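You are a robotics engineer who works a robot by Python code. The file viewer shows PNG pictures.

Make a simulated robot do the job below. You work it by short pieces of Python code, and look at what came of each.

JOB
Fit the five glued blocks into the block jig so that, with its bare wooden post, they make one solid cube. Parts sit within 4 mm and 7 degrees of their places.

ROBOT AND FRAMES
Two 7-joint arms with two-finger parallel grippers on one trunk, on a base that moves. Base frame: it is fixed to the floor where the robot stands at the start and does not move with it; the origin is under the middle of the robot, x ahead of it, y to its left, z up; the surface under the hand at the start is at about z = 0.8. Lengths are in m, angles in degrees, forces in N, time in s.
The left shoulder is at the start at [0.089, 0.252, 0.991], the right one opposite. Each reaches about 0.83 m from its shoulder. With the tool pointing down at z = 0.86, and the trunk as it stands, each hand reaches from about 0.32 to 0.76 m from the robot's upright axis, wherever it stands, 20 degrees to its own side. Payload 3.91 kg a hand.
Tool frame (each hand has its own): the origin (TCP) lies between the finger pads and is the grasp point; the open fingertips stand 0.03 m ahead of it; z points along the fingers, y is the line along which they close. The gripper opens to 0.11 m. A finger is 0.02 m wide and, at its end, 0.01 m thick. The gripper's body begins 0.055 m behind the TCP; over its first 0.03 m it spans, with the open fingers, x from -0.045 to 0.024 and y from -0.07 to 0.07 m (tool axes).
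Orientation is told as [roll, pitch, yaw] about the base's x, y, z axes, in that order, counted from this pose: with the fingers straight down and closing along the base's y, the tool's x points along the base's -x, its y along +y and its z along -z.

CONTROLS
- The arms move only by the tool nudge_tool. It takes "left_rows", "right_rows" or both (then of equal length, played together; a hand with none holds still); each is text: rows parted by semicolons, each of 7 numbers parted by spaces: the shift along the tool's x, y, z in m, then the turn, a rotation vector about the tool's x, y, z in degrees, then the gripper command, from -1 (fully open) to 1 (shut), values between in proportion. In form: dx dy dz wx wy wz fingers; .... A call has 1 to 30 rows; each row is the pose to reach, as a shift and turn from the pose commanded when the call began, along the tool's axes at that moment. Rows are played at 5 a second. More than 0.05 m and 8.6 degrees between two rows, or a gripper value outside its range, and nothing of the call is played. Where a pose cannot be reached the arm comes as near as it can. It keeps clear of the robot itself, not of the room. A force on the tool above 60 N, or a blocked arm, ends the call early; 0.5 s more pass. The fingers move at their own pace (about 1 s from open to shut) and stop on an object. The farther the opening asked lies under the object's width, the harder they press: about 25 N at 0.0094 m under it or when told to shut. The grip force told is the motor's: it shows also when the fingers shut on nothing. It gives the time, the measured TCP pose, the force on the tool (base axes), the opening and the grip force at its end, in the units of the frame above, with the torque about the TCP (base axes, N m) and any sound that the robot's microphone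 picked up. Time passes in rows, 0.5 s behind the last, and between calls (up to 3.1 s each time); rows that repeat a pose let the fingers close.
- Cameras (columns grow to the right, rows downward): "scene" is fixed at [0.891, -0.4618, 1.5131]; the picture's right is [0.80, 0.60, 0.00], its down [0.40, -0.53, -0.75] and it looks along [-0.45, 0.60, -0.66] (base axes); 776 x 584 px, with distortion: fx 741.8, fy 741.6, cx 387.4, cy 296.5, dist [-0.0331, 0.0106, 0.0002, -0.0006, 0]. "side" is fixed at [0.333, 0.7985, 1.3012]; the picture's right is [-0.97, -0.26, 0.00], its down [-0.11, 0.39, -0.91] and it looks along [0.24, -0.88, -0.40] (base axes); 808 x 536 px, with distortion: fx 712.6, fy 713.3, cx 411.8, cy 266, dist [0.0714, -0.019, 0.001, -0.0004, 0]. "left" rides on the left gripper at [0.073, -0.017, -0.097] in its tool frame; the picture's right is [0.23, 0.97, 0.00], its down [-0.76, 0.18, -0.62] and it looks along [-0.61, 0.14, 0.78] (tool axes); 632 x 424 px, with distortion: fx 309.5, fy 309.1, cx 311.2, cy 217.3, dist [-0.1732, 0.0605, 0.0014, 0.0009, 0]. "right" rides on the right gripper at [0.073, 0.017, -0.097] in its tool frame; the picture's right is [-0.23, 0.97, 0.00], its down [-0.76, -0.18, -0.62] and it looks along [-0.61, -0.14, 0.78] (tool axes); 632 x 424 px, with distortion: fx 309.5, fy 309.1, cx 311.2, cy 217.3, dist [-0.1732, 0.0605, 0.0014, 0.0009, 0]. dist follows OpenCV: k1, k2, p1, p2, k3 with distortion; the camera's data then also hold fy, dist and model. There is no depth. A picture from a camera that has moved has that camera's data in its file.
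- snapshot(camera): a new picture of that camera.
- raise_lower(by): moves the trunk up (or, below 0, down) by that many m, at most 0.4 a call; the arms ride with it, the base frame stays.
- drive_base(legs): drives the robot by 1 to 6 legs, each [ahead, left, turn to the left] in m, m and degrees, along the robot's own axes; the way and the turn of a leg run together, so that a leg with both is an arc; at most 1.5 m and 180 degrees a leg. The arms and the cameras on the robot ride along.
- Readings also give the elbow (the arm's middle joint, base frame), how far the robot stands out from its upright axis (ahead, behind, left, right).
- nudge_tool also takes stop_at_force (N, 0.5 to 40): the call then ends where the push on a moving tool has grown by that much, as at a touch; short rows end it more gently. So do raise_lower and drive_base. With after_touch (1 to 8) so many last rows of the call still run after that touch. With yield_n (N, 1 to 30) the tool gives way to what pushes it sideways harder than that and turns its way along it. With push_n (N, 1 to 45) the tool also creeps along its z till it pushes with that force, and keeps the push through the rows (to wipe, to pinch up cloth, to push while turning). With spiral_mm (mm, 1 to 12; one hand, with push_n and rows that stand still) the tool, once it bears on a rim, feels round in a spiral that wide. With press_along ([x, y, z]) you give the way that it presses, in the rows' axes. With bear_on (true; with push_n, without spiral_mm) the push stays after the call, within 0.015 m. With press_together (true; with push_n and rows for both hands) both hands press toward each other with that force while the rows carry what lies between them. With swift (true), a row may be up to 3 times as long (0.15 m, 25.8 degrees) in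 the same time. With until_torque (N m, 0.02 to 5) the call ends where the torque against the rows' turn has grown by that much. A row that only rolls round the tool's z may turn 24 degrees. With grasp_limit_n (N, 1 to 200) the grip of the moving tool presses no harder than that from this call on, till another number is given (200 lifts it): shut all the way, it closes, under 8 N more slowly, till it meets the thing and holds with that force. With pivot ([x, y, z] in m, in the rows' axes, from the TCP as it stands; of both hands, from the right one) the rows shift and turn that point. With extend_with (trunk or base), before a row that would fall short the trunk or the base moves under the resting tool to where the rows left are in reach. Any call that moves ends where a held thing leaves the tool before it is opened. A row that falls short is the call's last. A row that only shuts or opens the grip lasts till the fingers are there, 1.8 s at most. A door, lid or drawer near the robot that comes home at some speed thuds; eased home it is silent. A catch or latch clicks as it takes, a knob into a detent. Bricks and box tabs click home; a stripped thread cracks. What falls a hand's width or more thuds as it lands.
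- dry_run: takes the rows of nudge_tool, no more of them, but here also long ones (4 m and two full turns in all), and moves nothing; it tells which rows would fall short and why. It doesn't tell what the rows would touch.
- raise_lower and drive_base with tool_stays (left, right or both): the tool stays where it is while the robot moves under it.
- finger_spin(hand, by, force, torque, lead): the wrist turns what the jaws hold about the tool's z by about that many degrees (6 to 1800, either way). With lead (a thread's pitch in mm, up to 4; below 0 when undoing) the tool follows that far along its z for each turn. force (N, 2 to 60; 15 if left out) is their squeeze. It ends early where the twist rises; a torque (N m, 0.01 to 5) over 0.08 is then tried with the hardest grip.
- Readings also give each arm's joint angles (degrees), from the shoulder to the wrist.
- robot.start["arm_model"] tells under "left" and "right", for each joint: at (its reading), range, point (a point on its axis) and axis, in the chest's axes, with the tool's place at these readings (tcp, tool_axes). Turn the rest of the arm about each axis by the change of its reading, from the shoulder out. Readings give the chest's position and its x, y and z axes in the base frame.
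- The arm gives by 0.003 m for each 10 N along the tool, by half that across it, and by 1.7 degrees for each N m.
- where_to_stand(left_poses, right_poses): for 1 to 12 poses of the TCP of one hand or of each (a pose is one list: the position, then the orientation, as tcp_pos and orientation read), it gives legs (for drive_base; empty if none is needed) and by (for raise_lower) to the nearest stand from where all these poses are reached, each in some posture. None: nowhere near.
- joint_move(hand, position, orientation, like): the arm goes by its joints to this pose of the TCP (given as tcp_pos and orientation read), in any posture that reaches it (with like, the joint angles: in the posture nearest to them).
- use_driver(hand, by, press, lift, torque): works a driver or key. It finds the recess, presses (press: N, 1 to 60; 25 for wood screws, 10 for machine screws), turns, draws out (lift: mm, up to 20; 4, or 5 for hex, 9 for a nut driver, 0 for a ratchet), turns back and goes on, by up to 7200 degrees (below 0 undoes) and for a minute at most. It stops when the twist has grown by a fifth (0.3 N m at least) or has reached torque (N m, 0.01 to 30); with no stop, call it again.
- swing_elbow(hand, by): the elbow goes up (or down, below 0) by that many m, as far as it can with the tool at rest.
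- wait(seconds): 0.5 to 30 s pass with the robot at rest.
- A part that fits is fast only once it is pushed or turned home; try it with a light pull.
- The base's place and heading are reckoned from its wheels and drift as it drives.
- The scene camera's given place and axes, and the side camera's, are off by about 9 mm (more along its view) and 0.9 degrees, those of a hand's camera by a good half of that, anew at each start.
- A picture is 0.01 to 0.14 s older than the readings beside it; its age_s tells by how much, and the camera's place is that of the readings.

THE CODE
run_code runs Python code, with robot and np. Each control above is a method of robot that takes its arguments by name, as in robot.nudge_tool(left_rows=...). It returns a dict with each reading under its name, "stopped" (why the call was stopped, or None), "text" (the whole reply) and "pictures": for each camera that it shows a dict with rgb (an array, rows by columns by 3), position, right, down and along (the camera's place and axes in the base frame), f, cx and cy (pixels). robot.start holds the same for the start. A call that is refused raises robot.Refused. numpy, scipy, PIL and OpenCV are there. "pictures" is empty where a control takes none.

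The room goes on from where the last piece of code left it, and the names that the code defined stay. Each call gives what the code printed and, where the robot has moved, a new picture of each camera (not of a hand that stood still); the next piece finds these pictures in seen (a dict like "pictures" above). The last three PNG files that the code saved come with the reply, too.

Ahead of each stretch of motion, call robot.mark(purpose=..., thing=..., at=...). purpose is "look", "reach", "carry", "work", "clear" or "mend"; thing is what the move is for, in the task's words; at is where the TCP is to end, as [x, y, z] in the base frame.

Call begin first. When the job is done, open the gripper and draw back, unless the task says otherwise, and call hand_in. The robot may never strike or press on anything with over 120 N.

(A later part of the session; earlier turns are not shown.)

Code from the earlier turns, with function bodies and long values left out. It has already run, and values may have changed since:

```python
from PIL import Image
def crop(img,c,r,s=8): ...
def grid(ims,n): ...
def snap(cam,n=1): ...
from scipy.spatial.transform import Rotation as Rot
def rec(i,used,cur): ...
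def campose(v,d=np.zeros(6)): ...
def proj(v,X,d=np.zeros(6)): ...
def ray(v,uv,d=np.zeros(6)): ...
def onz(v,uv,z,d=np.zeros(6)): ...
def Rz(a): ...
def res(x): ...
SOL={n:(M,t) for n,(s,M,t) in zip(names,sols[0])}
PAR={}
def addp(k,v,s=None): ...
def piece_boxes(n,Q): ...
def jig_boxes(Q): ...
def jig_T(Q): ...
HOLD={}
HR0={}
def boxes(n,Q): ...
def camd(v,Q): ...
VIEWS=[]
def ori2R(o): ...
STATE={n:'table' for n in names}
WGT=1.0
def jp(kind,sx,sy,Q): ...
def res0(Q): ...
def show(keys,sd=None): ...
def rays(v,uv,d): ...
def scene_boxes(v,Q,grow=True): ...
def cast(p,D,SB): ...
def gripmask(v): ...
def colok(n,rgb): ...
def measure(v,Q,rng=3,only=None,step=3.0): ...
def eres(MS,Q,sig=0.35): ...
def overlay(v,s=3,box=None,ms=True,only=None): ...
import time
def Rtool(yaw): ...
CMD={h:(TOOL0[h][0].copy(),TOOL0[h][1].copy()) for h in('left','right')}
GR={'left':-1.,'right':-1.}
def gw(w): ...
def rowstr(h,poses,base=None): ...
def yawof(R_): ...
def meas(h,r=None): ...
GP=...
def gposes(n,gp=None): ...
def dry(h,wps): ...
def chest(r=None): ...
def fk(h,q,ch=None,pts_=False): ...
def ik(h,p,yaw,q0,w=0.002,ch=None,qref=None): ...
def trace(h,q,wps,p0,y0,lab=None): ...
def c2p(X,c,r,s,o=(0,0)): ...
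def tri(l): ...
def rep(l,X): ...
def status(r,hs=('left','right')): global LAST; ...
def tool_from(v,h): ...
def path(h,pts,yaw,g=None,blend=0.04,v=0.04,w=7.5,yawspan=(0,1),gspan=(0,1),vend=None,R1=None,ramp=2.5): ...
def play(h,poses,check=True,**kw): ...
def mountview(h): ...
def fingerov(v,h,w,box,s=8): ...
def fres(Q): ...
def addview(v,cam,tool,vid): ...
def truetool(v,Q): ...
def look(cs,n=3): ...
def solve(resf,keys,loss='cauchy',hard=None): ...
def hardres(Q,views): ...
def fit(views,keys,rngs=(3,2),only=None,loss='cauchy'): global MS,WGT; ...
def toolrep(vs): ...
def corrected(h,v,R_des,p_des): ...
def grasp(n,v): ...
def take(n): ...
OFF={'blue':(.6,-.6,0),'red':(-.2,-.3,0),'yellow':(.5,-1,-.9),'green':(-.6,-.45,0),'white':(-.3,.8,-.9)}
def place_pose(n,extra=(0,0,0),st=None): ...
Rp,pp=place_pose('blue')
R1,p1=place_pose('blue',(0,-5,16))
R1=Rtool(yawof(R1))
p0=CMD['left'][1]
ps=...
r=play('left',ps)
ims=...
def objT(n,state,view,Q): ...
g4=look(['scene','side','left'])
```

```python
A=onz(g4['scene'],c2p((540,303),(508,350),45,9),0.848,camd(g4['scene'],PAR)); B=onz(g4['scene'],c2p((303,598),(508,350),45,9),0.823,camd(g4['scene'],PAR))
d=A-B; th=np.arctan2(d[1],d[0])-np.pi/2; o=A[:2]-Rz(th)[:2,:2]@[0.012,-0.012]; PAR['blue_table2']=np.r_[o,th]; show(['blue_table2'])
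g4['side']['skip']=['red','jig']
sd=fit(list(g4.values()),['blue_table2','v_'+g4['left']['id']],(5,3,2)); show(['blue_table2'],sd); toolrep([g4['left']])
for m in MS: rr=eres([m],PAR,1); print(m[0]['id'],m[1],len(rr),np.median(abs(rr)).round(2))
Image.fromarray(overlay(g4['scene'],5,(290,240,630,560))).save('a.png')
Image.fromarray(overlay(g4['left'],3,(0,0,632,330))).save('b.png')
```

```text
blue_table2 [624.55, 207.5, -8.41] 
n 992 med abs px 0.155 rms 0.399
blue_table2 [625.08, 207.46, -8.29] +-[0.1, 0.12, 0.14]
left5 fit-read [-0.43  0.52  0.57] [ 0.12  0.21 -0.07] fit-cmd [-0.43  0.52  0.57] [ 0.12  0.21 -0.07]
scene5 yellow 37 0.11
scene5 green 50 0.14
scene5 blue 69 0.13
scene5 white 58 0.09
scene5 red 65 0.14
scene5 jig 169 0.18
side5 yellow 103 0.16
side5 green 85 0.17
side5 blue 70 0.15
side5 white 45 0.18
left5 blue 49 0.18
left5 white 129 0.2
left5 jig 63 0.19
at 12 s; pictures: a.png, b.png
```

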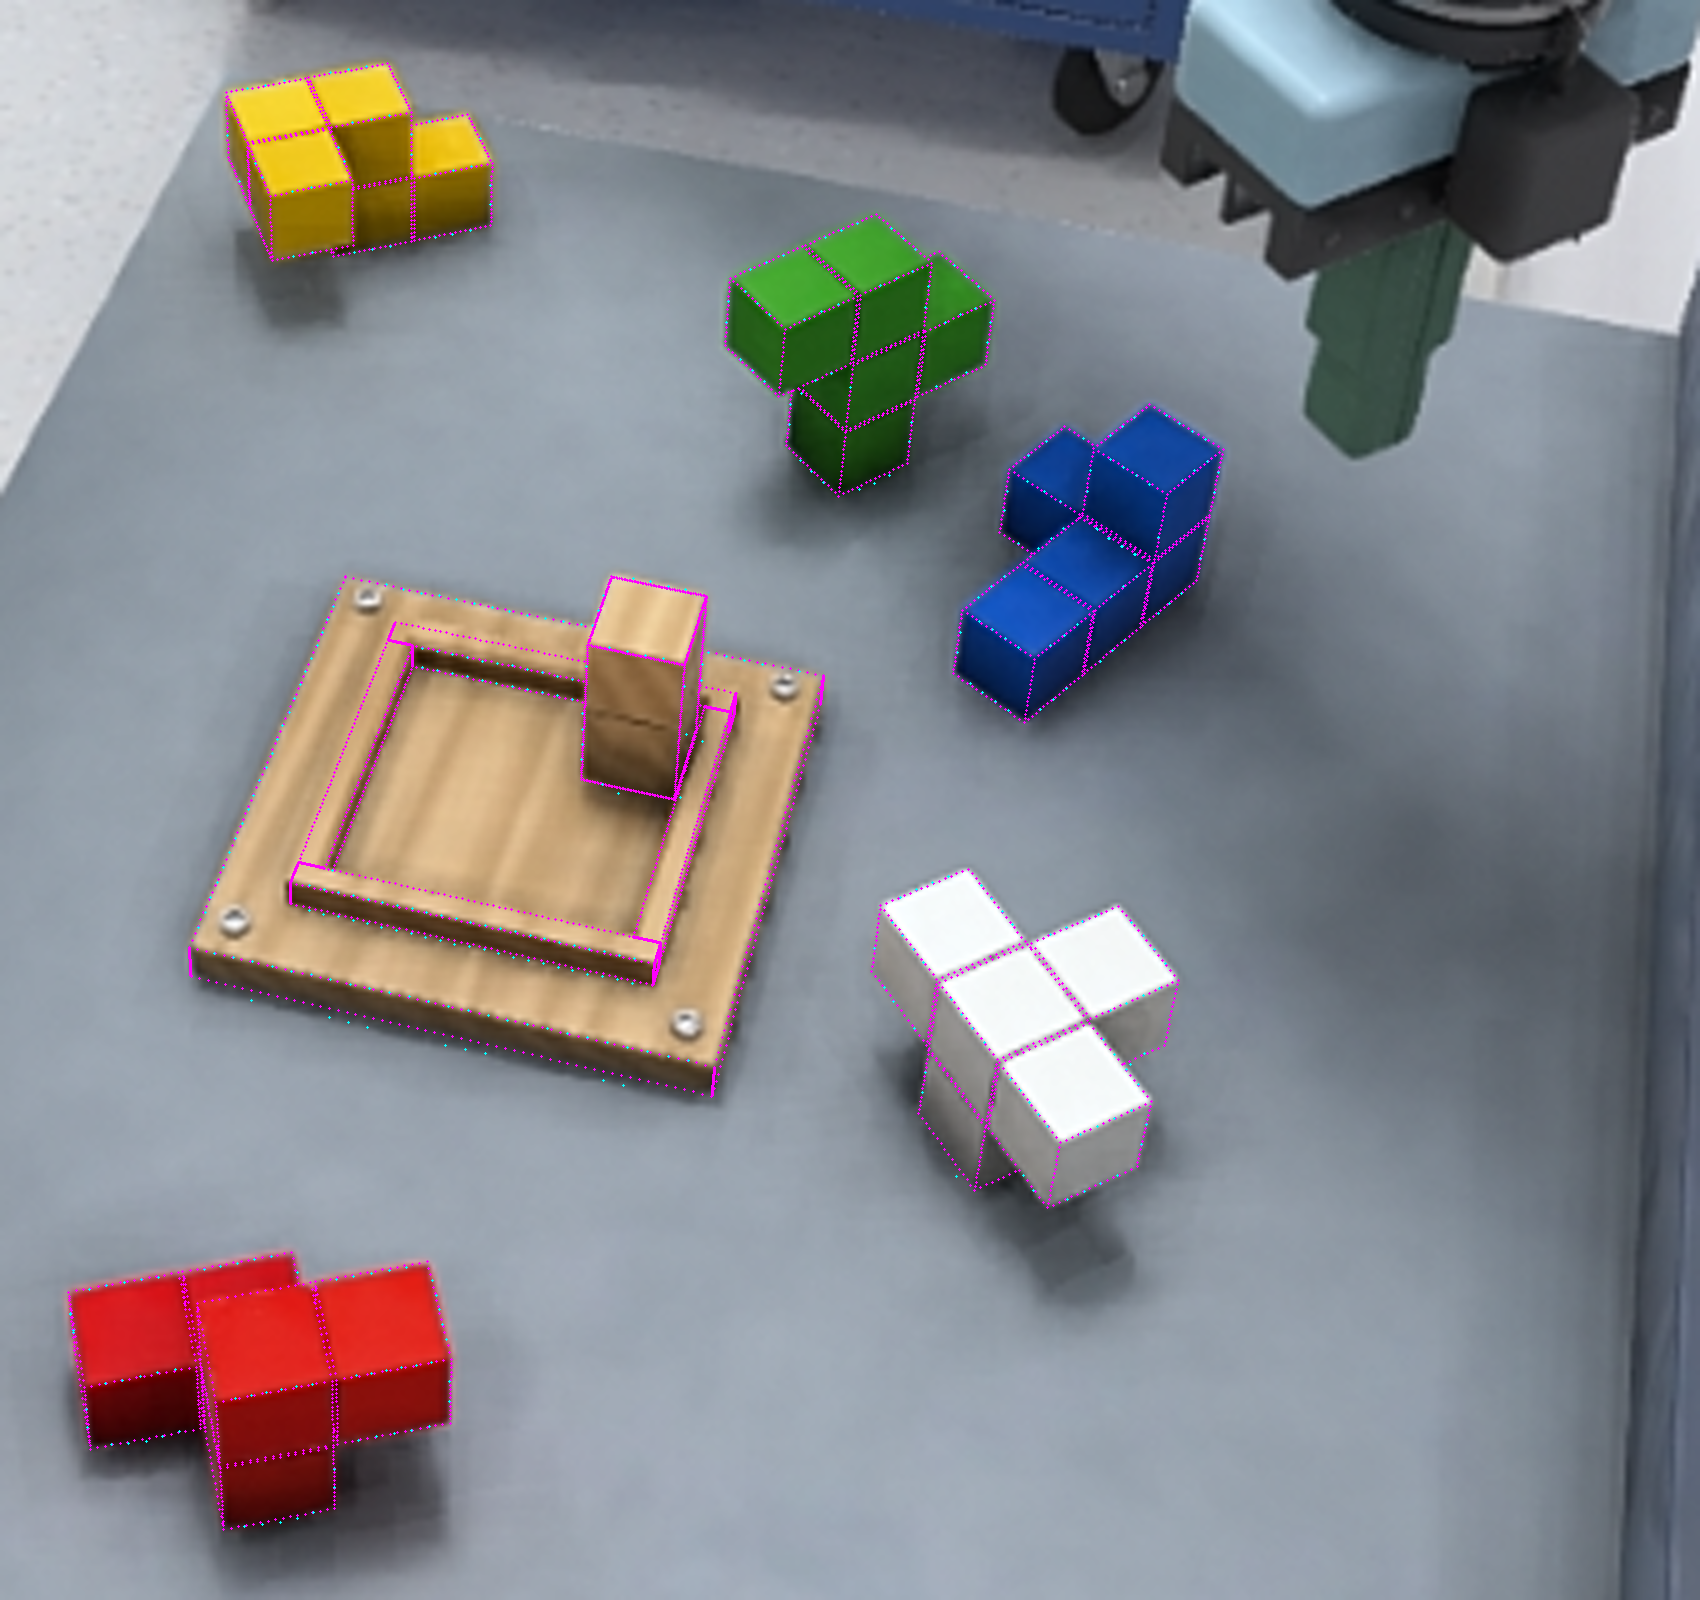

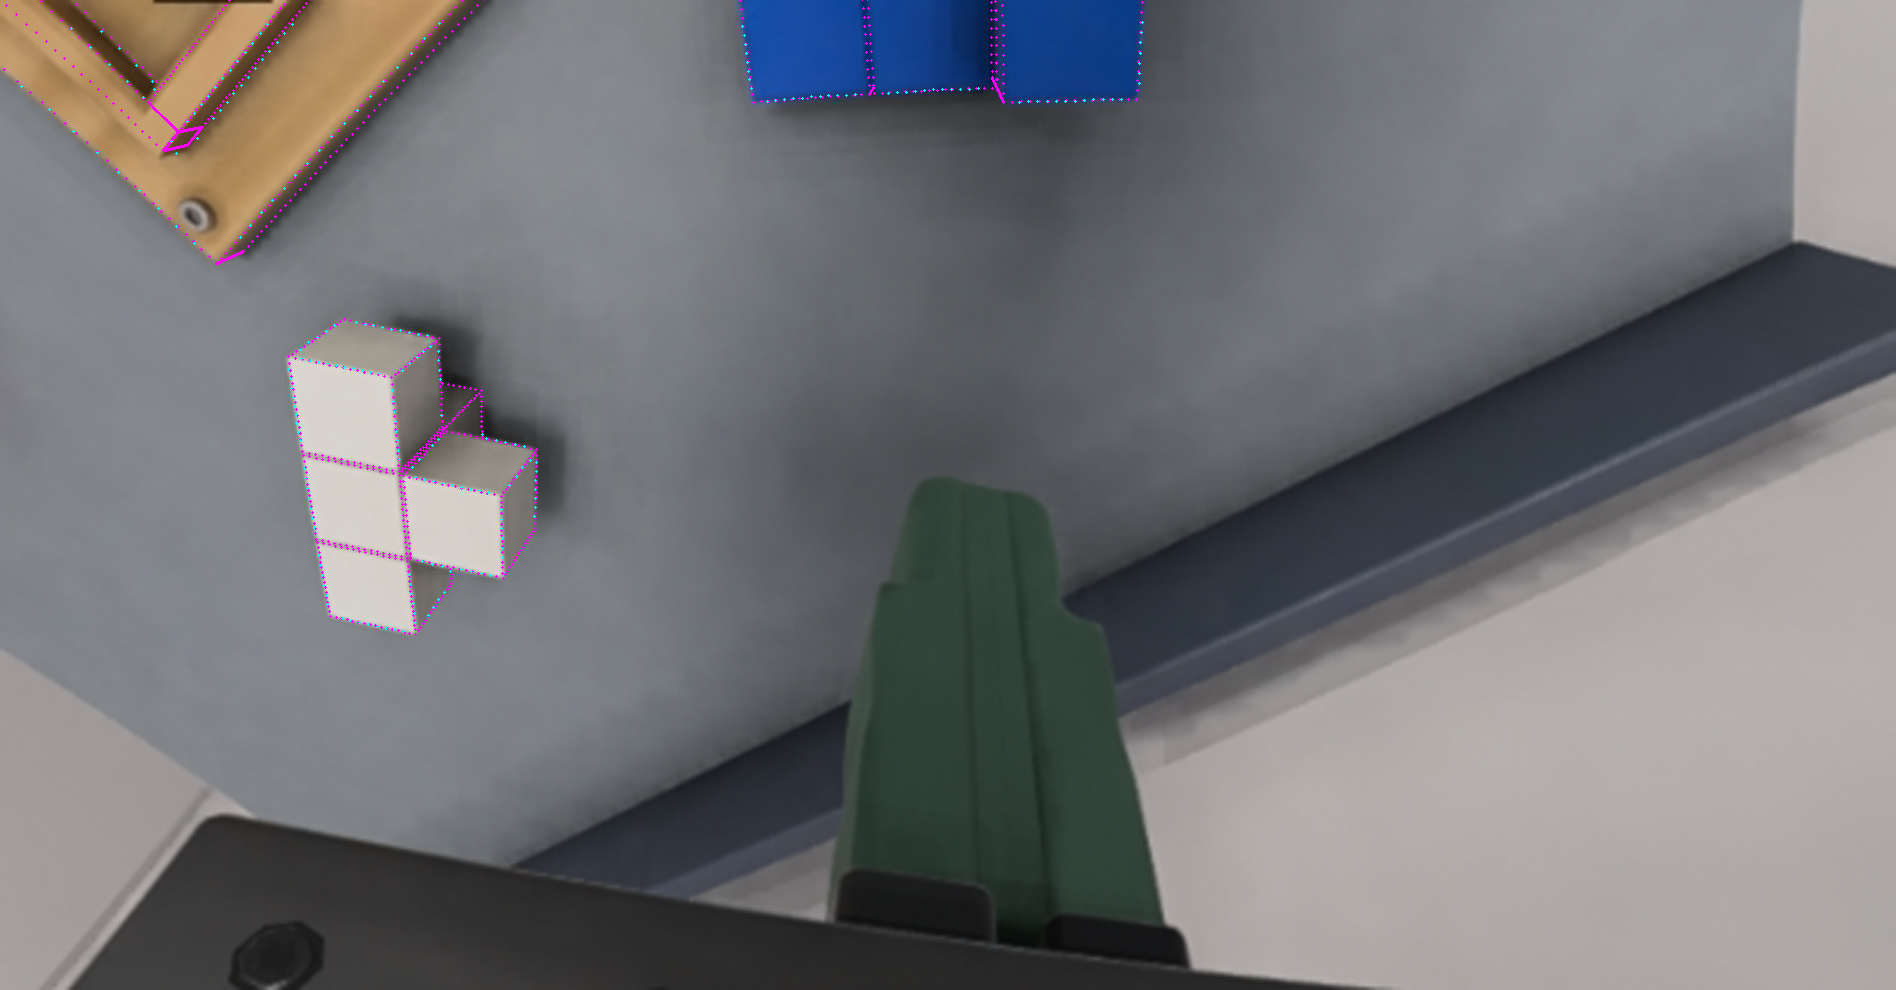

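```python
def gposes(n,gp=None,deep=0.0085):
    c,h,k=gp or GP[n]; p,e=PAR['dim']; loc=np.array([c[0]*p,c[1]*p,c[2]*p+p-e+deep])
    Ro,po=objT(n,STATE[n],None,PAR); Rj,pj=jig_T(PAR); M,t=SOL[n]
    tgt=np.degrees(PAR['jig'][2]+np.arctan2(M[1,0],M[0,0])); dl=(tgt-np.degrees(np.arctan2(Ro[1,0],Ro[0,0]))+180)%360-180
    yp=np.degrees(PAR['jig'][2])+k
    return (po+Ro@loc,yp-dl),(pj+Rj@((np.array(t)-[1,1,0])*p+M@loc),yp)
def play(h,poses,check=True,**kw):
    s=rowstr(h,poses)
    if check:
        t=robot.dry_run(**{h+'_rows':s})['text']
        if 'every row is in reach' not in t: print('NOT PLAYED',t); return None
    r=robot.nudge_tool(**{h+'_rows':s},**kw)
    CMD[h]=(poses[-1][0],poses[-1][1].copy()); GR[h]=poses[-1][2]
    status(r,[h]); Rm,pm=meas(h)
    print('rows',len(poses),'meas-cmd mm',((pm-CMD[h][1])*1000).round(2),'deg',Rot.from_matrix(Rm@CMD[h][0].T).as_rotvec(degrees=True).round(2))
    if r['stopped']: CMD[h]=(Rm,pm)
    return r
a,b=gposes('blue'); print(a)
R1=Rtool(a[1]); p1=a[0]
ps=path('left',[[p1[0],p1[1],0.935],p1],None,gw(0.046),R1=R1,blend=0.04,yawspan=(0,.6),gspan=(0,.3),v=0.02,ramp=3)
ps+=[(R1,p1,ps[-1][2]),(R1,p1,1.0)]
for R_,p_,g_ in ps: print(p_.round(3),round(yawof(R_)),round(g_,2))
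robot.mark(purpose='mend',thing='blue block',at=p1.round(4).tolist())
r=play('left',ps)
```

```text
(array([0.6250771 , 0.20745537, 0.85664604]), np.float64(-8.293183010343768))
[0.683 0.178 0.944] -24 0.95
[0.674 0.182 0.943] -22 0.76
[0.66  0.189 0.94 ] -19 0.37
[0.644 0.198 0.935] -14 0.16
[0.631 0.204 0.923] -10 0.16
[0.626 0.207 0.905] -8 0.16
[0.625 0.207 0.885] -8 0.16
[0.625 0.207 0.869] -8 0.16
[0.625 0.207 0.86 ] -8 0.16
[0.625 0.207 0.857] -8 0.16
[0.625 0.207 0.857] -8 0.16
[0.625 0.207 0.857] -8 1.0
t 15.3 stopped None
left [0.6255, 0.207, 0.8558] [0.3, 0.0, -8.4] F [-0.2, 0.3, 0.7] T [-0.01, -0.01, 0.03] w 0.0237 25.0 [131.5, 31.8, -89.2, 76.6, 93.3, -94.7, 36.5]
["left joints allow a turn about the tool's z of: [200.0, -130.0]"]
rows 12 meas-cmd mm [ 0.42 -0.46 -0.85] deg [ 0.3  -0.04 -0.11]
at 15 s; pictures: scene, left, side
```

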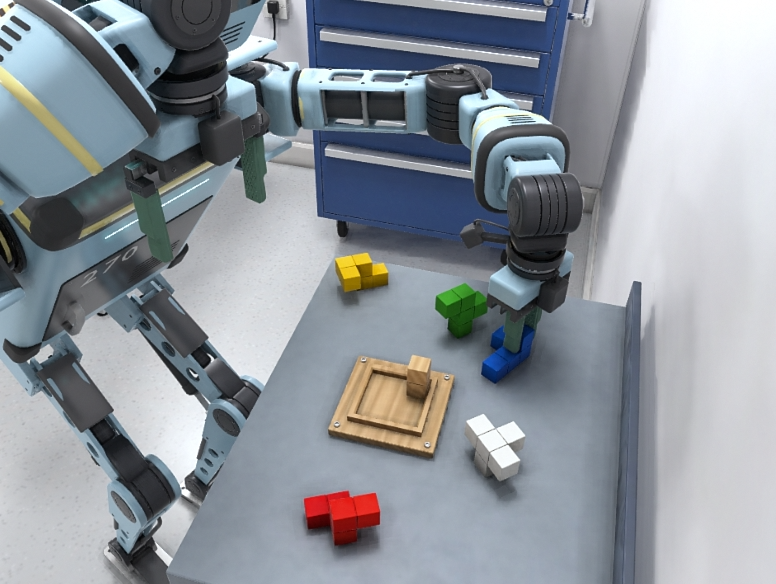

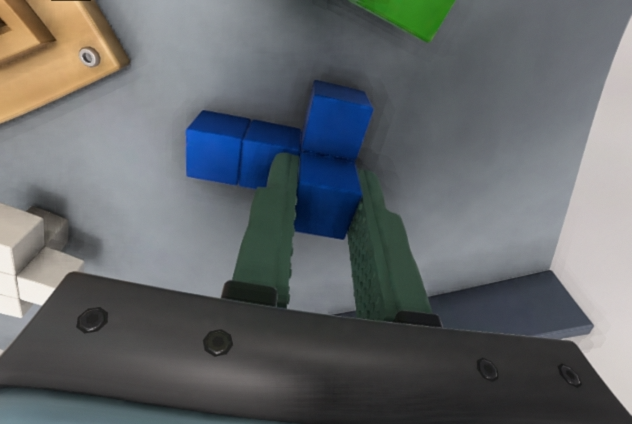

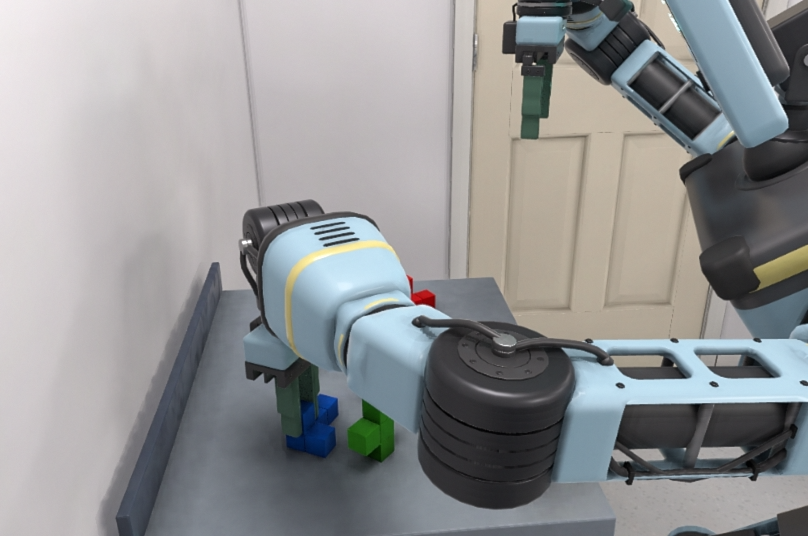

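```python
import inspect
_measure=measure
def measure(v,Q,rng=3,only=None,step=3.0):
    out=[]; d=camd(v,Q); SB=scene_boxes(v,Q); nm=list(v['state'])
    for m in _measure(v,Q,rng,only,step):
        _,n,st,bi,fr,q,N=m; Ro,po=objT(n,st,v,Q); B=boxes(n,Q)
        X=(B[bi,0]+fr*(B[bi,1]-B[bi,0]))@Ro.T+po; uv=proj(v,X,d); ts=[];ii=[]
        for o in(-1.5,1.5):
            p,DD=rays(v,uv+N*o,d); t,i=cast(p,DD,SB); ts.append(t);ii.append(i)
        z=(X-p)@campose(v,d)[0][:,2]; px=z/v['f']
        t0,t1=np.minimum(ts[0],9),np.minimum(ts[1],9)
        sil=abs(t0-t1)>8*px+0.002; conc=(t0+t1)/2<z
        w=np.where(sil,1.0,np.where(conc,0.25,0.5))
        w[sil&(X[:,2]<Q['tz'][0]+0.001)]=0.4
        out.append(m+(w,))
    return out
def eres(MS,Q,sig=0.35):
    out=[]
    for v,n,st,bi,fr,q,N,w in MS:
        Ro,po=objT(n,st,v,Q); B=boxes(n,Q)
        X=(B[bi,0]+fr*(B[bi,1]-B[bi,0]))@Ro.T+po
        out.append(((proj(v,X,camd(v,Q))-q)*N).sum(1)/sig)
    return np.concatenate(out)
def fit(views,keys,rngs=(3,2),only=None,loss='cauchy'):
    global MS,WGT
    for rng in rngs:
        MS=sum([measure(v,PAR,rng,only) for v in views],[]); WGT=0.7*np.concatenate([m[-1] for m in MS])
        sd=solve(lambda Q:eres(MS,Q),keys,loss if rng<4 else 'l1',lambda Q:hardres(Q,views))
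    r=eres(MS,PAR,1); print('n',len(r),'med abs px',np.median(abs(r)).round(3),'rms',np.sqrt(np.mean(r*r)).round(3))
    return sd
def take(n,st='hand',fixed=('scene',)):
    h=GP[n][1]; HOLD[n+st]=h; Ro,po=objT(n,STATE[n],None,PAR); Rt,pt=meas(h)
    HR0[n+st]=np.round(Rt.T@Ro); STATE[n]=st
    addp(n+'_'+st,np.r_[Rt.T@(po-pt),0,0,0],[0.003]*3+[np.radians(.4)]*3)
    g=look([h]+list(fixed)); v=g[h]
    for c in fixed: g[c]['skip']=[k for k in STATE if k!=n]
    sd=fit(list(g.values()),[n+'_'+st,'v_'+v['id']],(6,3,2)); show([n+'_'+st],sd); toolrep([v])
    Rh,ph=objT(n,st,v,PAR); print('moved by grasp',((ph-po)*1000).round(2),Rot.from_matrix(Rh@Ro.T).as_rotvec(degrees=True).round(2))
    return v
def place_pose(n,extra=(0,0,0),st=None):
    Rj,pj=jig_T(PAR); M,t=SOL[n]; p=PAR['dim'][0]; st=st or STATE[n]; q=PAR[n+'_'+st]
    Ro=Rj@M; po=pj+Rj@((np.array(t)-[1,1,0])*p+(np.array(OFF[n])+extra)/1000)
    Rt=Ro@(HR0[n+st]@Rot.from_rotvec(q[3:]).as_matrix()).T
    return Rt,po-Rt@q[:3]
v6=take('blue','hand2')
Rp,pp=place_pose('blue'); R1,p1=place_pose('blue',(0,-5,16)); R1=Rtool(yawof(R1))
p0=CMD['left'][1]
ps=path('left',[[p0[0],p0[1],0.938],[p1[0],p1[1],0.938],p1],None,R1=R1,blend=(0.04,0.025),yawspan=(0.2,0.8),v=0.022,ramp=4)
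print(np.array([[*p_,yawof(R_)] for R_,p_,_ in ps]).round(3))
if abs(PAR['blue_hand2'][:2]).max()<0.003:
    robot.mark(purpose='carry',thing='blue block',at=pp.round(4).tolist())
    r=play('left',ps)
```

```text
n 315 med abs px 0.19 rms 0.596
blue_hand2 [-1.47, 0.19, 56.84, -0.07, -0.28, 0.35] +-[0.14, 0.08, 0.18, 0.19, 0.23, 0.13]
left6 fit-read [-2.14  0.73  0.04] [-0.01  0.1  -0.16] fit-cmd [-1.72  0.27 -0.81] [ 0.29  0.06 -0.27]
moved by grasp [-0.29  0.53 -0.12] [ 0.18 -0.21  0.08]
[[ 6.2500e-01  2.0700e-01  8.5900e-01 -8.2930e+00]
 [ 6.2500e-01  2.0700e-01  8.6700e-01 -8.2930e+00]
 [ 6.2500e-01  2.0700e-01  8.8100e-01 -8.2930e+00]
 [ 6.2500e-01  2.0700e-01  8.9900e-01 -8.2930e+00]
 [ 6.2400e-01  2.0300e-01  9.2000e-01 -8.6600e+00]
 [ 6.2100e-01  1.8900e-01  9.3400e-01 -1.3829e+01]
 [ 6.1600e-01  1.6900e-01  9.3800e-01 -2.0424e+01]
 [ 6.1200e-01  1.4900e-01  9.3800e-01 -2.7654e+01]
 [ 6.0700e-01  1.3100e-01  9.3800e-01 -3.4887e+01]
 [ 6.0300e-01  1.1200e-01  9.3800e-01 -4.2119e+01]
 [ 5.9900e-01  9.4000e-02  9.3800e-01 -4.9352e+01]
 [ 5.9400e-01  7.4000e-02  9.3800e-01 -5.6582e+01]
 [ 5.8900e-01  5.4000e-02  9.3800e-01 -6.3177e+01]
 [ 5.8500e-01  3.3000e-02  9.3700e-01 -6.8346e+01]
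 [ 5.8100e-01  1.7000e-02  9.2500e-01 -6.8713e+01]
 [ 5.8100e-01  1.5000e-02  9.0700e-01 -6.8713e+01]
 [ 5.8100e-01  1.5000e-02  8.9400e-01 -6.8713e+01]
 [ 5.8100e-01  1.5000e-02  8.8600e-01 -6.8713e+01]
 [ 5.8100e-01  1.5000e-02  8.8300e-01 -6.8713e+01]]
t 19.4 stopped None
left [0.58, 0.0169, 0.8837] [0.0, 0.2, -68.7] F [0.0, 0.0, -1.0] T [0.05, 0.02, 0.0] w 0.0237 24.6 [133.1, 9.3, -85.7, 72.9, 94.9, -97.3, -4.7]
["left joints allow a turn about the tool's z of: [160.0, -180.0]"]
rows 19 meas-cmd mm [-0.61  1.65  0.6 ] deg [0.19 0.07 0.01]
at 19 s; pictures: scene, left, side
```

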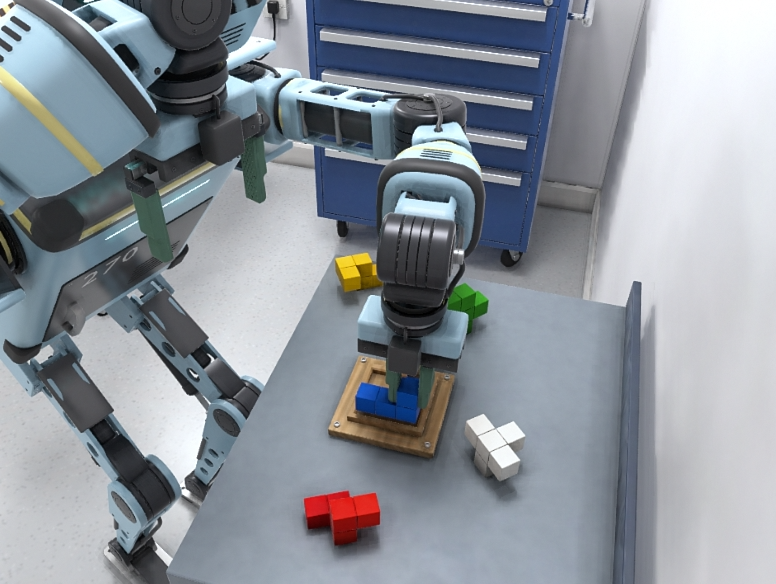

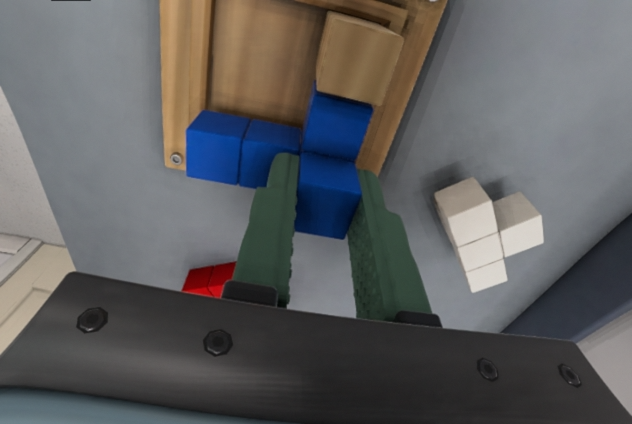

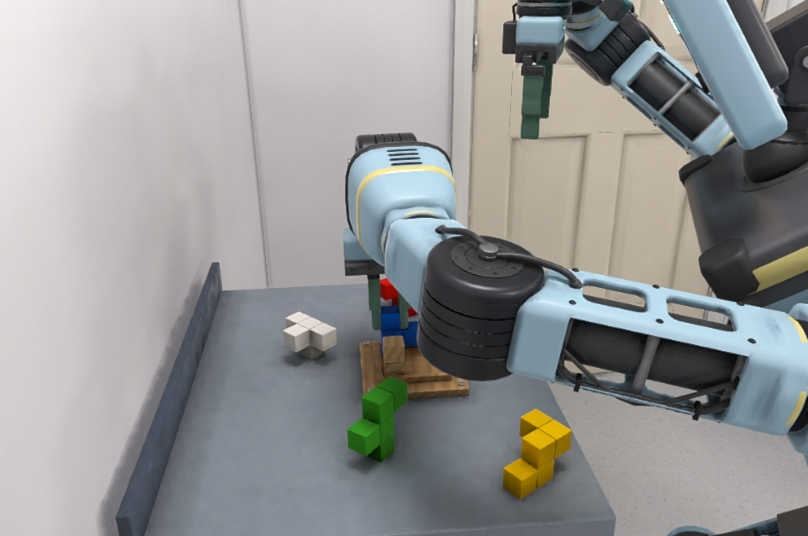

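```python
def injig(n,v,st=None):
    Rj,pj=jig_T(PAR); M,t=SOL[n]; Ro,po=objT(n,st or STATE[n],v,PAR)
    d=(Rj.T@(po-pj)-(np.array(t)-[1,1,0])*PAR['dim'][0])*1000; rv=Rot.from_matrix(Rj.T@Ro@M.T).as_rotvec(degrees=True)
    print(n,'in jig: offset mm',d.round(2),'turn deg',rv.round(2)); return d,rv
g7=look(['left','scene','side'],4)
g7['scene']['skip']=['yellow','green']; g7['scene']['excl']=[[(355,290),(470,290),(465,365),(420,378),(385,378),(355,358)]]
g7['side']['skip']=['red']; g7['side']['excl']=[[(415,300),(520,300),(520,382),(440,382),(415,355)]]
v7=g7['left']
sd=fit([v7],['v_'+v7['id']],(7,4,2),only=['jig','white']); toolrep([v7]); injig('blue',v7)
t0=time.time()
sd_=fit(VIEWS,list(PAR),(3,2)); show([k for k in PAR if not k.startswith('v_')],sd_); toolrep(VIEWS); injig('blue',v7); print(time.time()-t0)
def bright(im,g=0.7): return (255*(im/255.)**g).astype(np.uint8)
Image.fromarray(bright(overlay(v7,5,(145,0,465,260)))).save('a.png')
Image.fromarray(bright(np.hstack([overlay(g7['scene'],7,(322,340,462,465)),overlay(g7['side'],7,(345,285,475,410))]))).save('b.png')
```

```text
n 280 med abs px 0.176 rms 0.638
left7 fit-read [-0.39  0.22  0.01] [-0.09  0.03 -0.09] fit-cmd [-1.    1.86  0.62] [ 0.1   0.1  -0.08]
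blue in jig: offset mm [ 0.23 -3.65 16.62] turn deg [-0.15  0.13 -0.08]
n 4622 med abs px 0.166 rms 0.434
dim [24.94, 0.87] +-[0.04, 0.04]
tz [799.38] +-[0.85]
jig [546.88, 32.93, 21.61] +-[0.37, 0.27, 0.08]
jd [64.69, 11.0, 37.94, 45.7, 8.65, 56.0, 2.0] +-[0.08, 0.11, 0.14, 0.12, 0.21, 10.0, 10.0]
yellow [367.49, 196.05, 54.62] +-[0.38, 0.35, 0.15]
green [537.16, 200.84, 70.71] +-[0.36, 0.24, 0.17]
blue [723.22, 232.72, -7.21] +-[0.45, 0.26, 0.12]
white [688.25, 27.65, 64.18] +-[0.43, 0.29, 0.1]
red [610.54, -142.99, 49.41] +-[0.5, 0.43, 0.18]
cam_scene [2.43, 4.22, -8.89, 0.37, 0.62, -0.68] +-[1.12, 1.04, 1.1, 0.05, 0.07, 0.05]
cam_side [-0.19, -0.59, -4.98, -0.04, -0.26, 0.16] +-[1.07, 0.9, 0.89, 0.04, 0.07, 0.04]
cam_left [-3.81, -4.06, 8.32, -0.21, -0.41, -0.33] +-[0.2, 0.43, 0.72, 0.06, 0.06, 0.06]
cam_right [-4.08, -0.91, -4.3, -0.44, 0.19, 0.07] +-[0.37, 0.52, 0.79, 0.12, 0.11, 0.08]
fing [9.24, 55.21, 29.75, -0.0] +-[0.1, 0.23, 0.64, 1.0]
blue_hand [-1.3, 0.44, 58.25, 0.32, 0.01, 0.06] +-[0.36, 0.16, 0.81, 0.15, 0.18, 0.12]
blue_table2 [625.6, 207.13, -8.24] +-[0.39, 0.25, 0.14]
blue_hand2 [-1.27, 0.13, 56.72, -0.24, -0.16, 0.3] +-[0.35, 0.16, 0.8, 0.16, 0.17, 0.12]
left0 fit-read [-0.28  0.24  0.09] [-0.   -0.16  0.01]
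right0 fit-read [0.37 0.45 0.22] [ 0.05 -0.12 -0.01]
left1 fit-read [ 0.26 -0.02  0.36] [ 0.02  0.12 -0.01]
left2 fit-read [ 0.48  0.72 -1.08] [ 0.02  0.03 -0.06] fit-cmd [0.91 1.36 1.11] [-0.18  0.05  0.08]
left3 fit-read [ 0.76  0.4  -0.31] [ 0.02 -0.03  0.05] fit-cmd [-0.55  0.25  0.49] [-0.18 -0.01  0.29]
left5 fit-read [-0.02  0.32  0.29] [ 0.11  0.1  -0.03] fit-cmd [-0.02  0.32  0.29] [ 0.11  0.1  -0.03]
left6 fit-read [-1.39  0.44  0.02] [ 0.01  0.06 -0.14] fit-cmd [-0.97 -0.01 -0.83] [ 0.31  0.01 -0.25]
left7 fit-read [ 0.26 -0.2   0.13] [-0.04  0.01 -0.08] fit-cmd [-0.35  1.45  0.73] [ 0.15  0.08 -0.07]
blue in jig: offset mm [ 0.21 -3.54 16.72] turn deg [ 0.02  0.26 -0.1 ]
35.12664842605591
at 19 s; pictures: a.png, b.png
```

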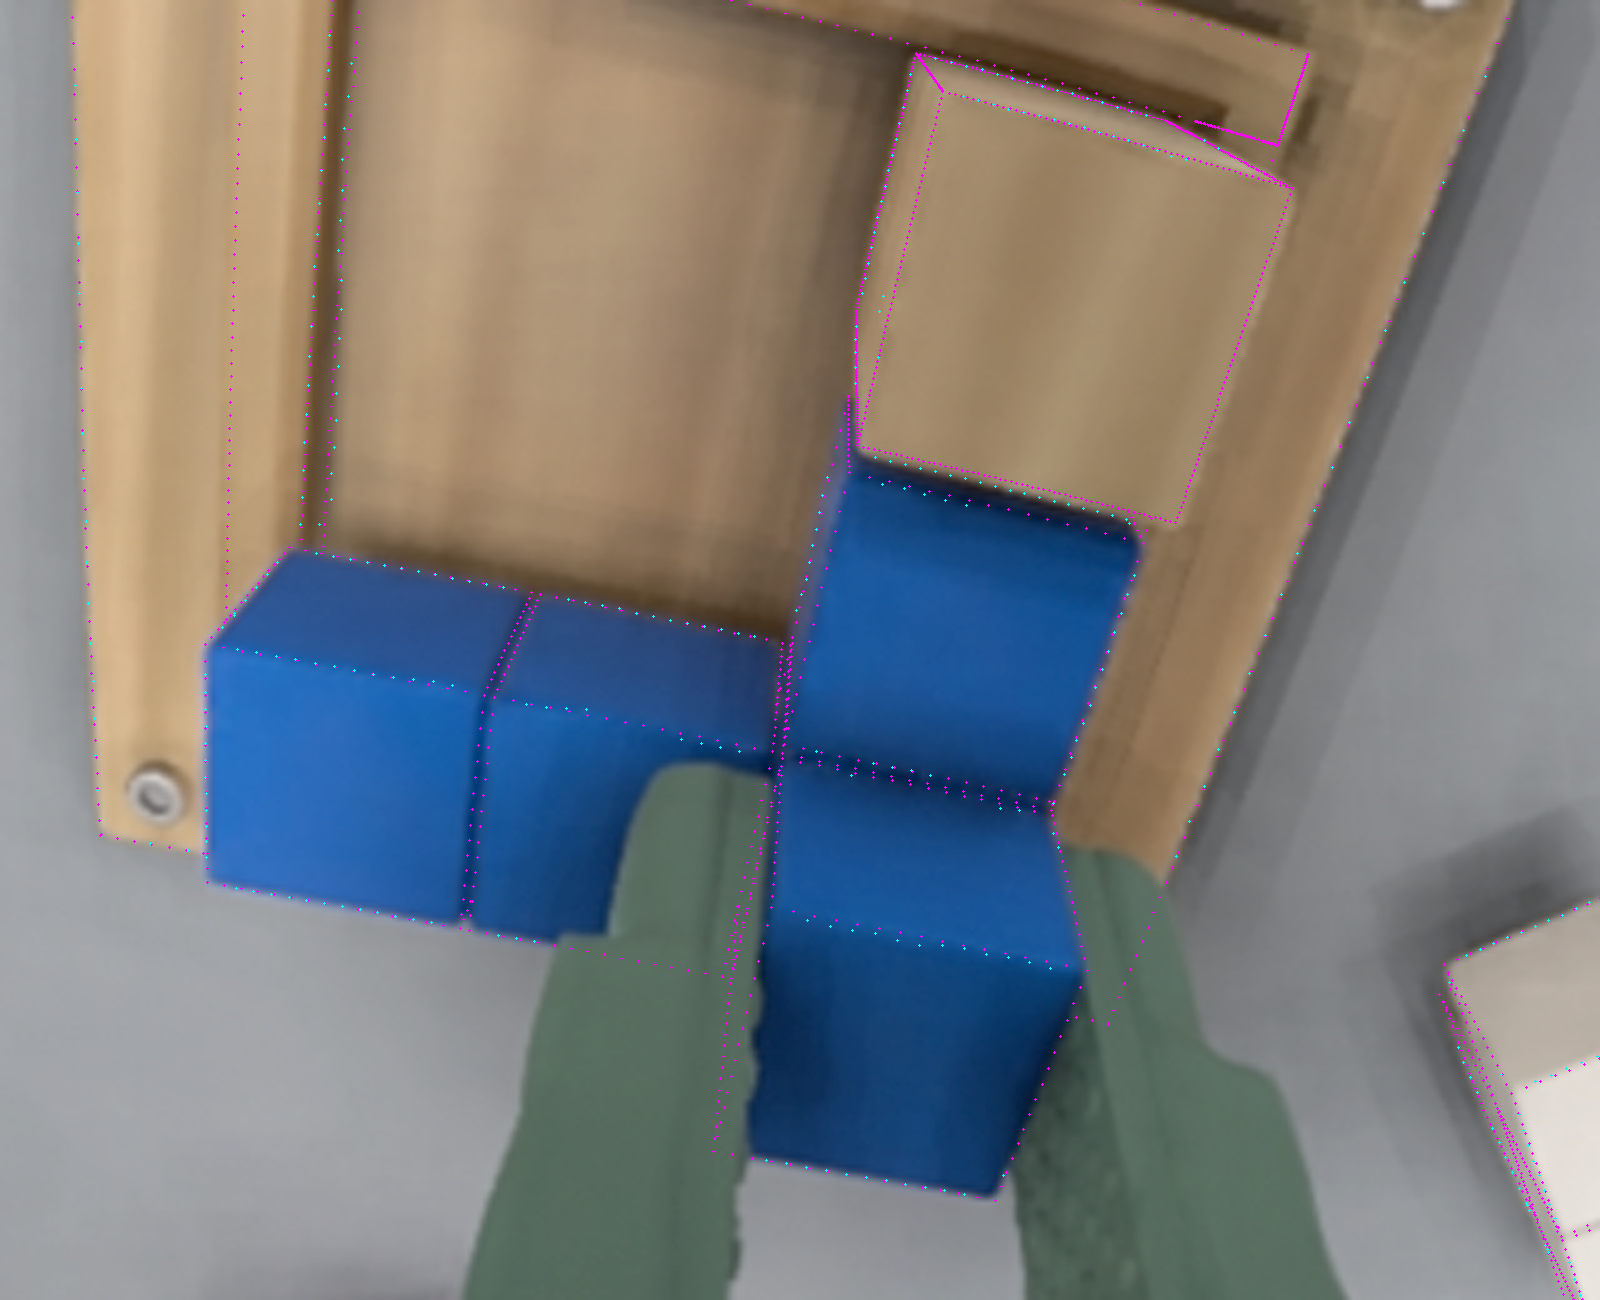

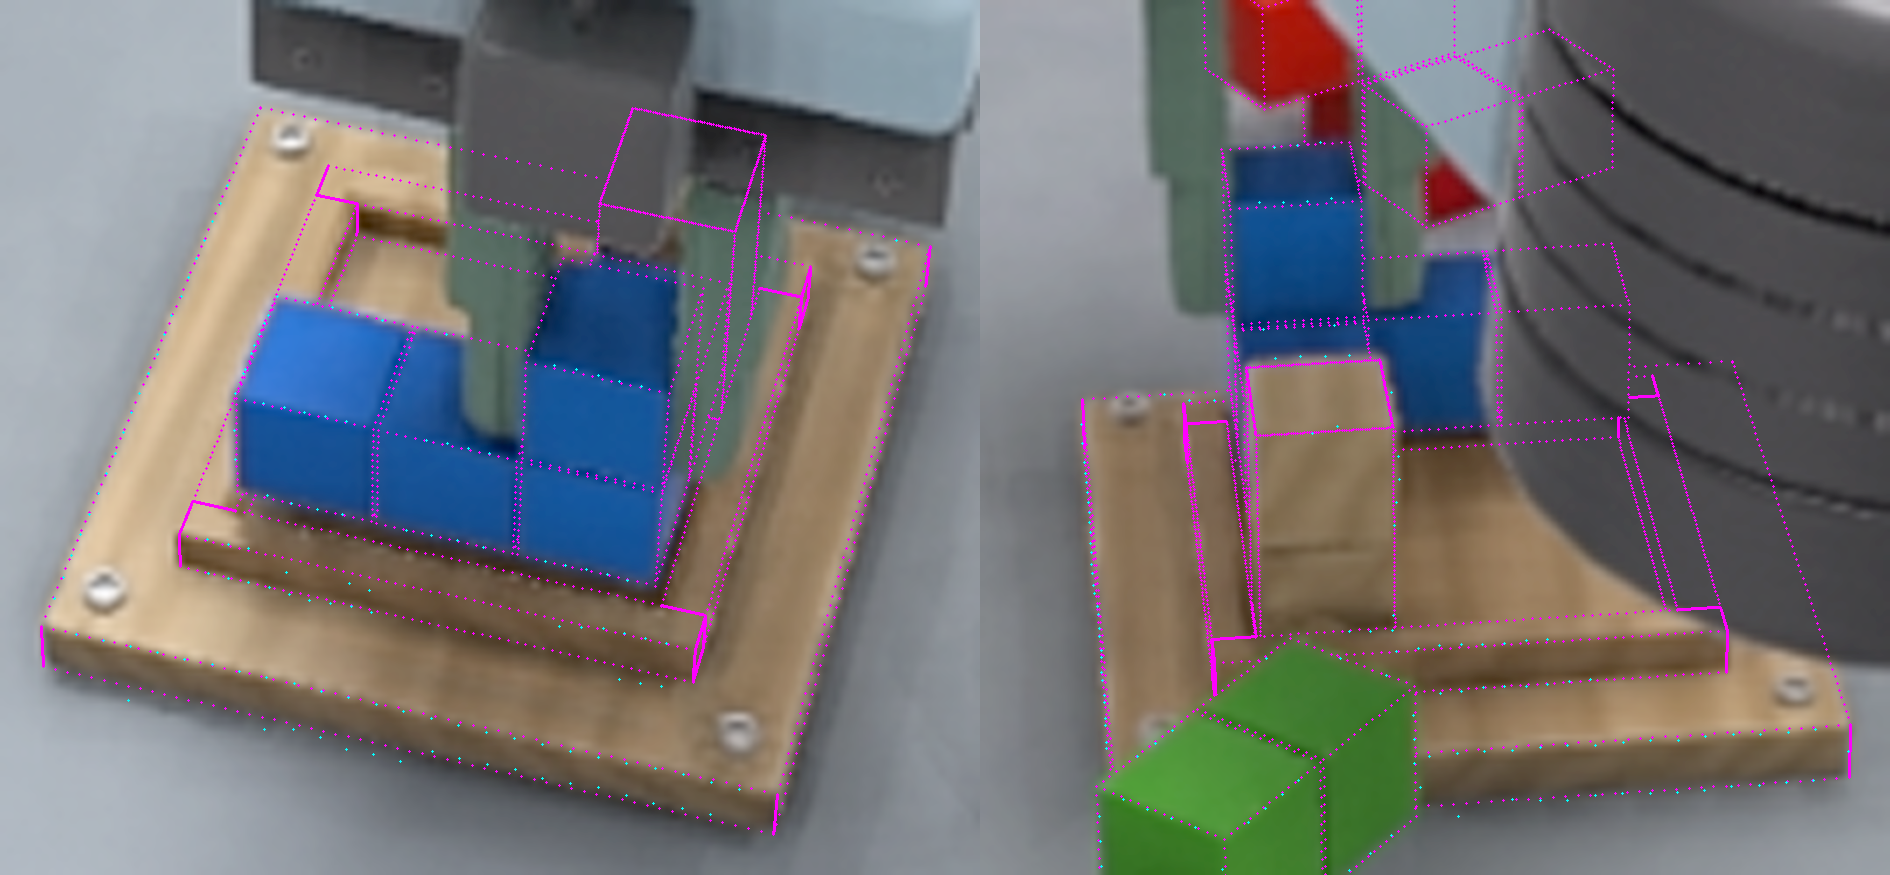

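```python
addp('post',[0.0,0.0,0,0],[0.001,0.0003,0.0002,0.0002])  # extra height, extra half width, dx, dy
def jig_boxes(Q):
    p,e=Q['dim']; a,t,b,c,h=Q['jd'][:5]; dh,dw,dx,dy=Q['post']; s=(p-e)/2+dw
    return np.array([[[-a,-a,-t],[a,a,0]],[[-c,-c,0],[c,-b,h]],[[-c,b,0],[c,c,h]],[[-c,-b,0],[-b,b,h]],[[b,-b,0],[c,b,h]],
      [[p-s+dx,p-s+dy,0],[p+s+dx,p+s+dy,2*p-e+dh]]])
sd_=fit(VIEWS,list(PAR),(2,)); show(['dim','tz','jig','jd','post','cam_left','blue_hand2'],sd_); injig('blue',v7)
OFF['blue']=(.3,-.4,0)
def tojig(n,v,extra):
    h=GP[n][1]; Rd,pd=place_pose(n,extra); Rt,pt=truetool(v,PAR)
    # keep the tool's present lean; correct yaw and the place of the block's foot
    q=PAR[n+'_'+STATE[n]]; dyaw=(yawof(Rd)-yawof(Rt)+180)%360-180
    R2=Rz(np.radians(dyaw))@Rt; p2=pd+Rd@q[:3]-R2@q[:3]
    return corrected(h,v,R2,p2)
R1,p1=tojig('blue',v7,(0,0,11.5)); print(p1-CMD['left'][1])
robot.mark(purpose='carry',thing='blue block',at=place_pose('blue')[1].round(4).tolist())
r=play('left',path('left',[p1],None,R1=R1,v=0.004))
g8=look(['left','scene'],3); g8['scene']['skip']=['yellow','green']; g8['scene']['excl']=g7['scene']['excl']
v8=g8['left']
fit([v8],['v_'+v8['id']],(7,3),only=['jig','white']); fit(list(g8.values()),['v_'+v8['id']],(2,)); toolrep([v8]); injig('blue',v8)
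```

```text
n 4620 med abs px 0.158 rms 0.417
dim [24.95, 0.91] +-[0.04, 0.04]
tz [799.34] +-[0.85]
jig [546.89, 32.97, 21.6] +-[0.37, 0.28, 0.08]
jd [64.72, 10.87, 37.98, 45.73, 8.81, 56.0, 2.0] +-[0.08, 0.11, 0.15, 0.12, 0.21, 10.0, 10.0]
post [1.29, 0.18, 0.04, -0.15] +-[0.2, 0.04, 0.08, 0.1]
cam_left [-3.89, -4.03, 8.38, -0.2, -0.39, -0.32] +-[0.2, 0.43, 0.72, 0.06, 0.06, 0.06]
blue_hand2 [-1.28, 0.14, 56.76, -0.28, -0.1, 0.28] +-[0.35, 0.16, 0.8, 0.16, 0.17, 0.12]
blue in jig: offset mm [ 0.16 -3.51 16.84] turn deg [ 0.11  0.29 -0.07]
[-0.0010195   0.00293926 -0.00534207]
t 20.6 stopped None
left [0.579, 0.0187, 0.8788] [0.0, 0.2, -68.7] F [0.1, -0.2, -0.7] T [0.0, 0.02, -0.01] w 0.0237 25.4 [132.6, 10.1, -85.7, 73.9, 94.5, -96.9, -4.5]
["left joints allow a turn about the tool's z of: [160.0, -180.0]"]
rows 4 meas-cmd mm [-0.59  0.51  1.04] deg [ 0.19  0.07 -0.05]
n 293 med abs px 0.161 rms 0.551
n 698 med abs px 0.146 rms 0.471
left8 fit-read [0.54 1.63 0.18] [-0.02 -0.04 -0.04] fit-cmd [-0.05  2.14  1.22] [ 0.17  0.03 -0.09]
blue in jig: offset mm [ 0.91  0.07 12.  ] turn deg [ 0.07  0.24 -0.05]
at 21 s; pictures: scene, left, side
```

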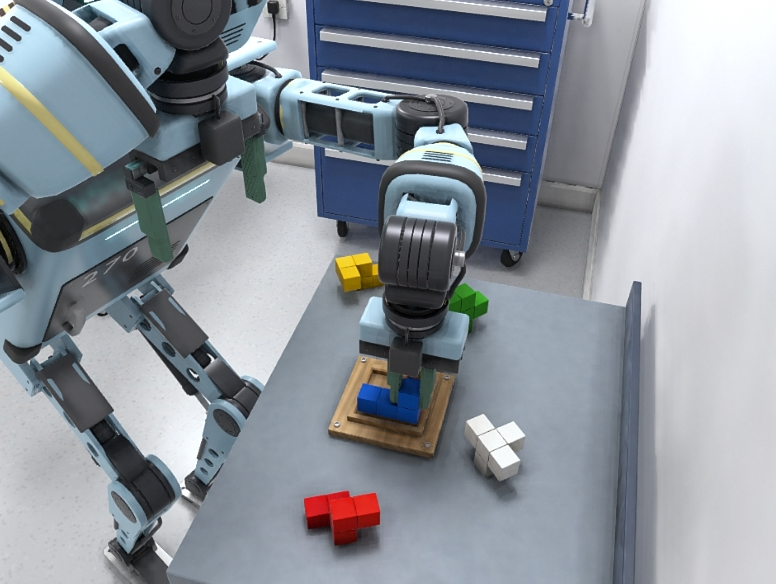

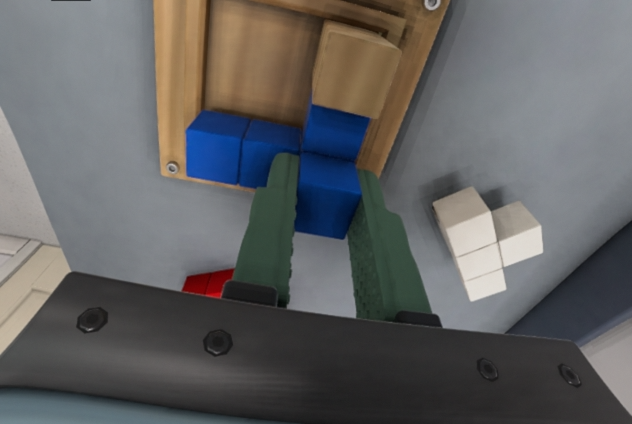

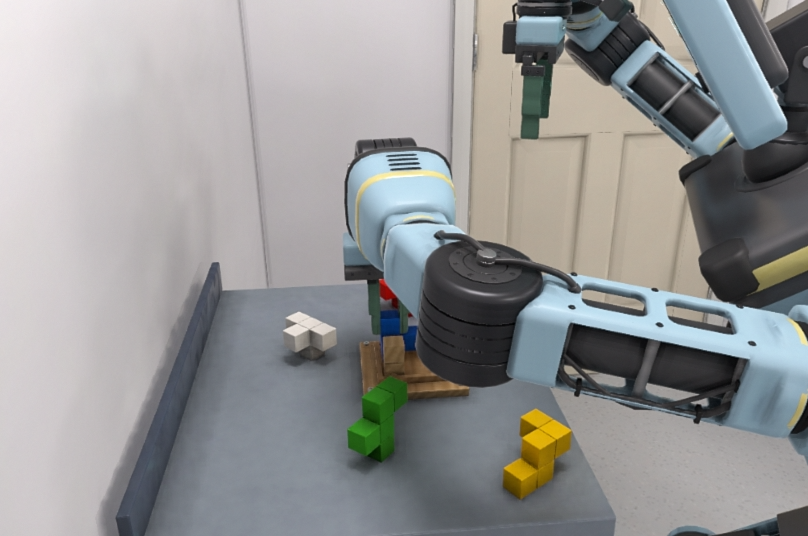

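```python
def lower(n,v,z_now,z_end=-1.5,first=1.5,step=3.0,force=4,xy=(0,0)):
    h=GP[n][1]; zs=[z_now-first]+list(np.linspace(z_now-first,z_end,int(np.ceil((z_now-first-z_end)/step))+1)[1:])
    ps=[(*tojig(n,v,(xy[0],xy[1],z)),GR[h]) for z in zs]
    robot.mark(purpose='carry',thing=n+' block',at=place_pose(n)[1].round(4).tolist())
    return play(h,ps,stop_at_force=force)
r=lower('blue',v8,12.0,first=1.0)
g9=look(['left','scene'],3); g9['scene']['skip']=['yellow','green']; g9['scene']['excl']=[[(355,290),(470,290),(465,372),(420,384),(385,384),(355,365)]]
v9=g9['left']
fit([v9],['v_'+v9['id']],(7,3),only=['jig','white']); fit(list(g9.values()),['v_'+v9['id']],(2,)); toolrep([v9]); injig('blue',v9)
```

```text
t 22.4 stopped stopped in row 6 (left hand): the force on the tool changed by as much as was asked; the commanded pose now lies on the row's line, as far along as the tool got
left [0.5788, 0.018, 0.8679] [0.0, 0.2, -68.7] F [0.0, 0.2, 0.6] T [0.03, 0.03, 0.02] w 0.0237 25.5 [131.5, 10.1, -86.0, 74.4, 93.6, -96.2, -4.1]
["left joints allow a turn about the tool's z of: [160.0, -180.0]", "stopped in row 6 (left hand): the force on the tool changed by as much as was asked; the commanded pose now lies on the row's line, as far along as the tool got"]
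rows 6 meas-cmd mm [-0.4   0.47  3.65] deg [ 0.19  0.07 -0.11]
n 308 med abs px 0.18 rms 0.686
n 691 med abs px 0.167 rms 0.518
left9 fit-read [-0.06  1.06  0.23] [-0.05 -0.04 -0.03] fit-cmd [-0.06  1.06  0.23] [-0.05 -0.04 -0.03]
blue in jig: offset mm [-0.32 -0.84  1.16] turn deg [ 0.04  0.26 -0.05]
at 22 s; pictures: scene, left, side
```

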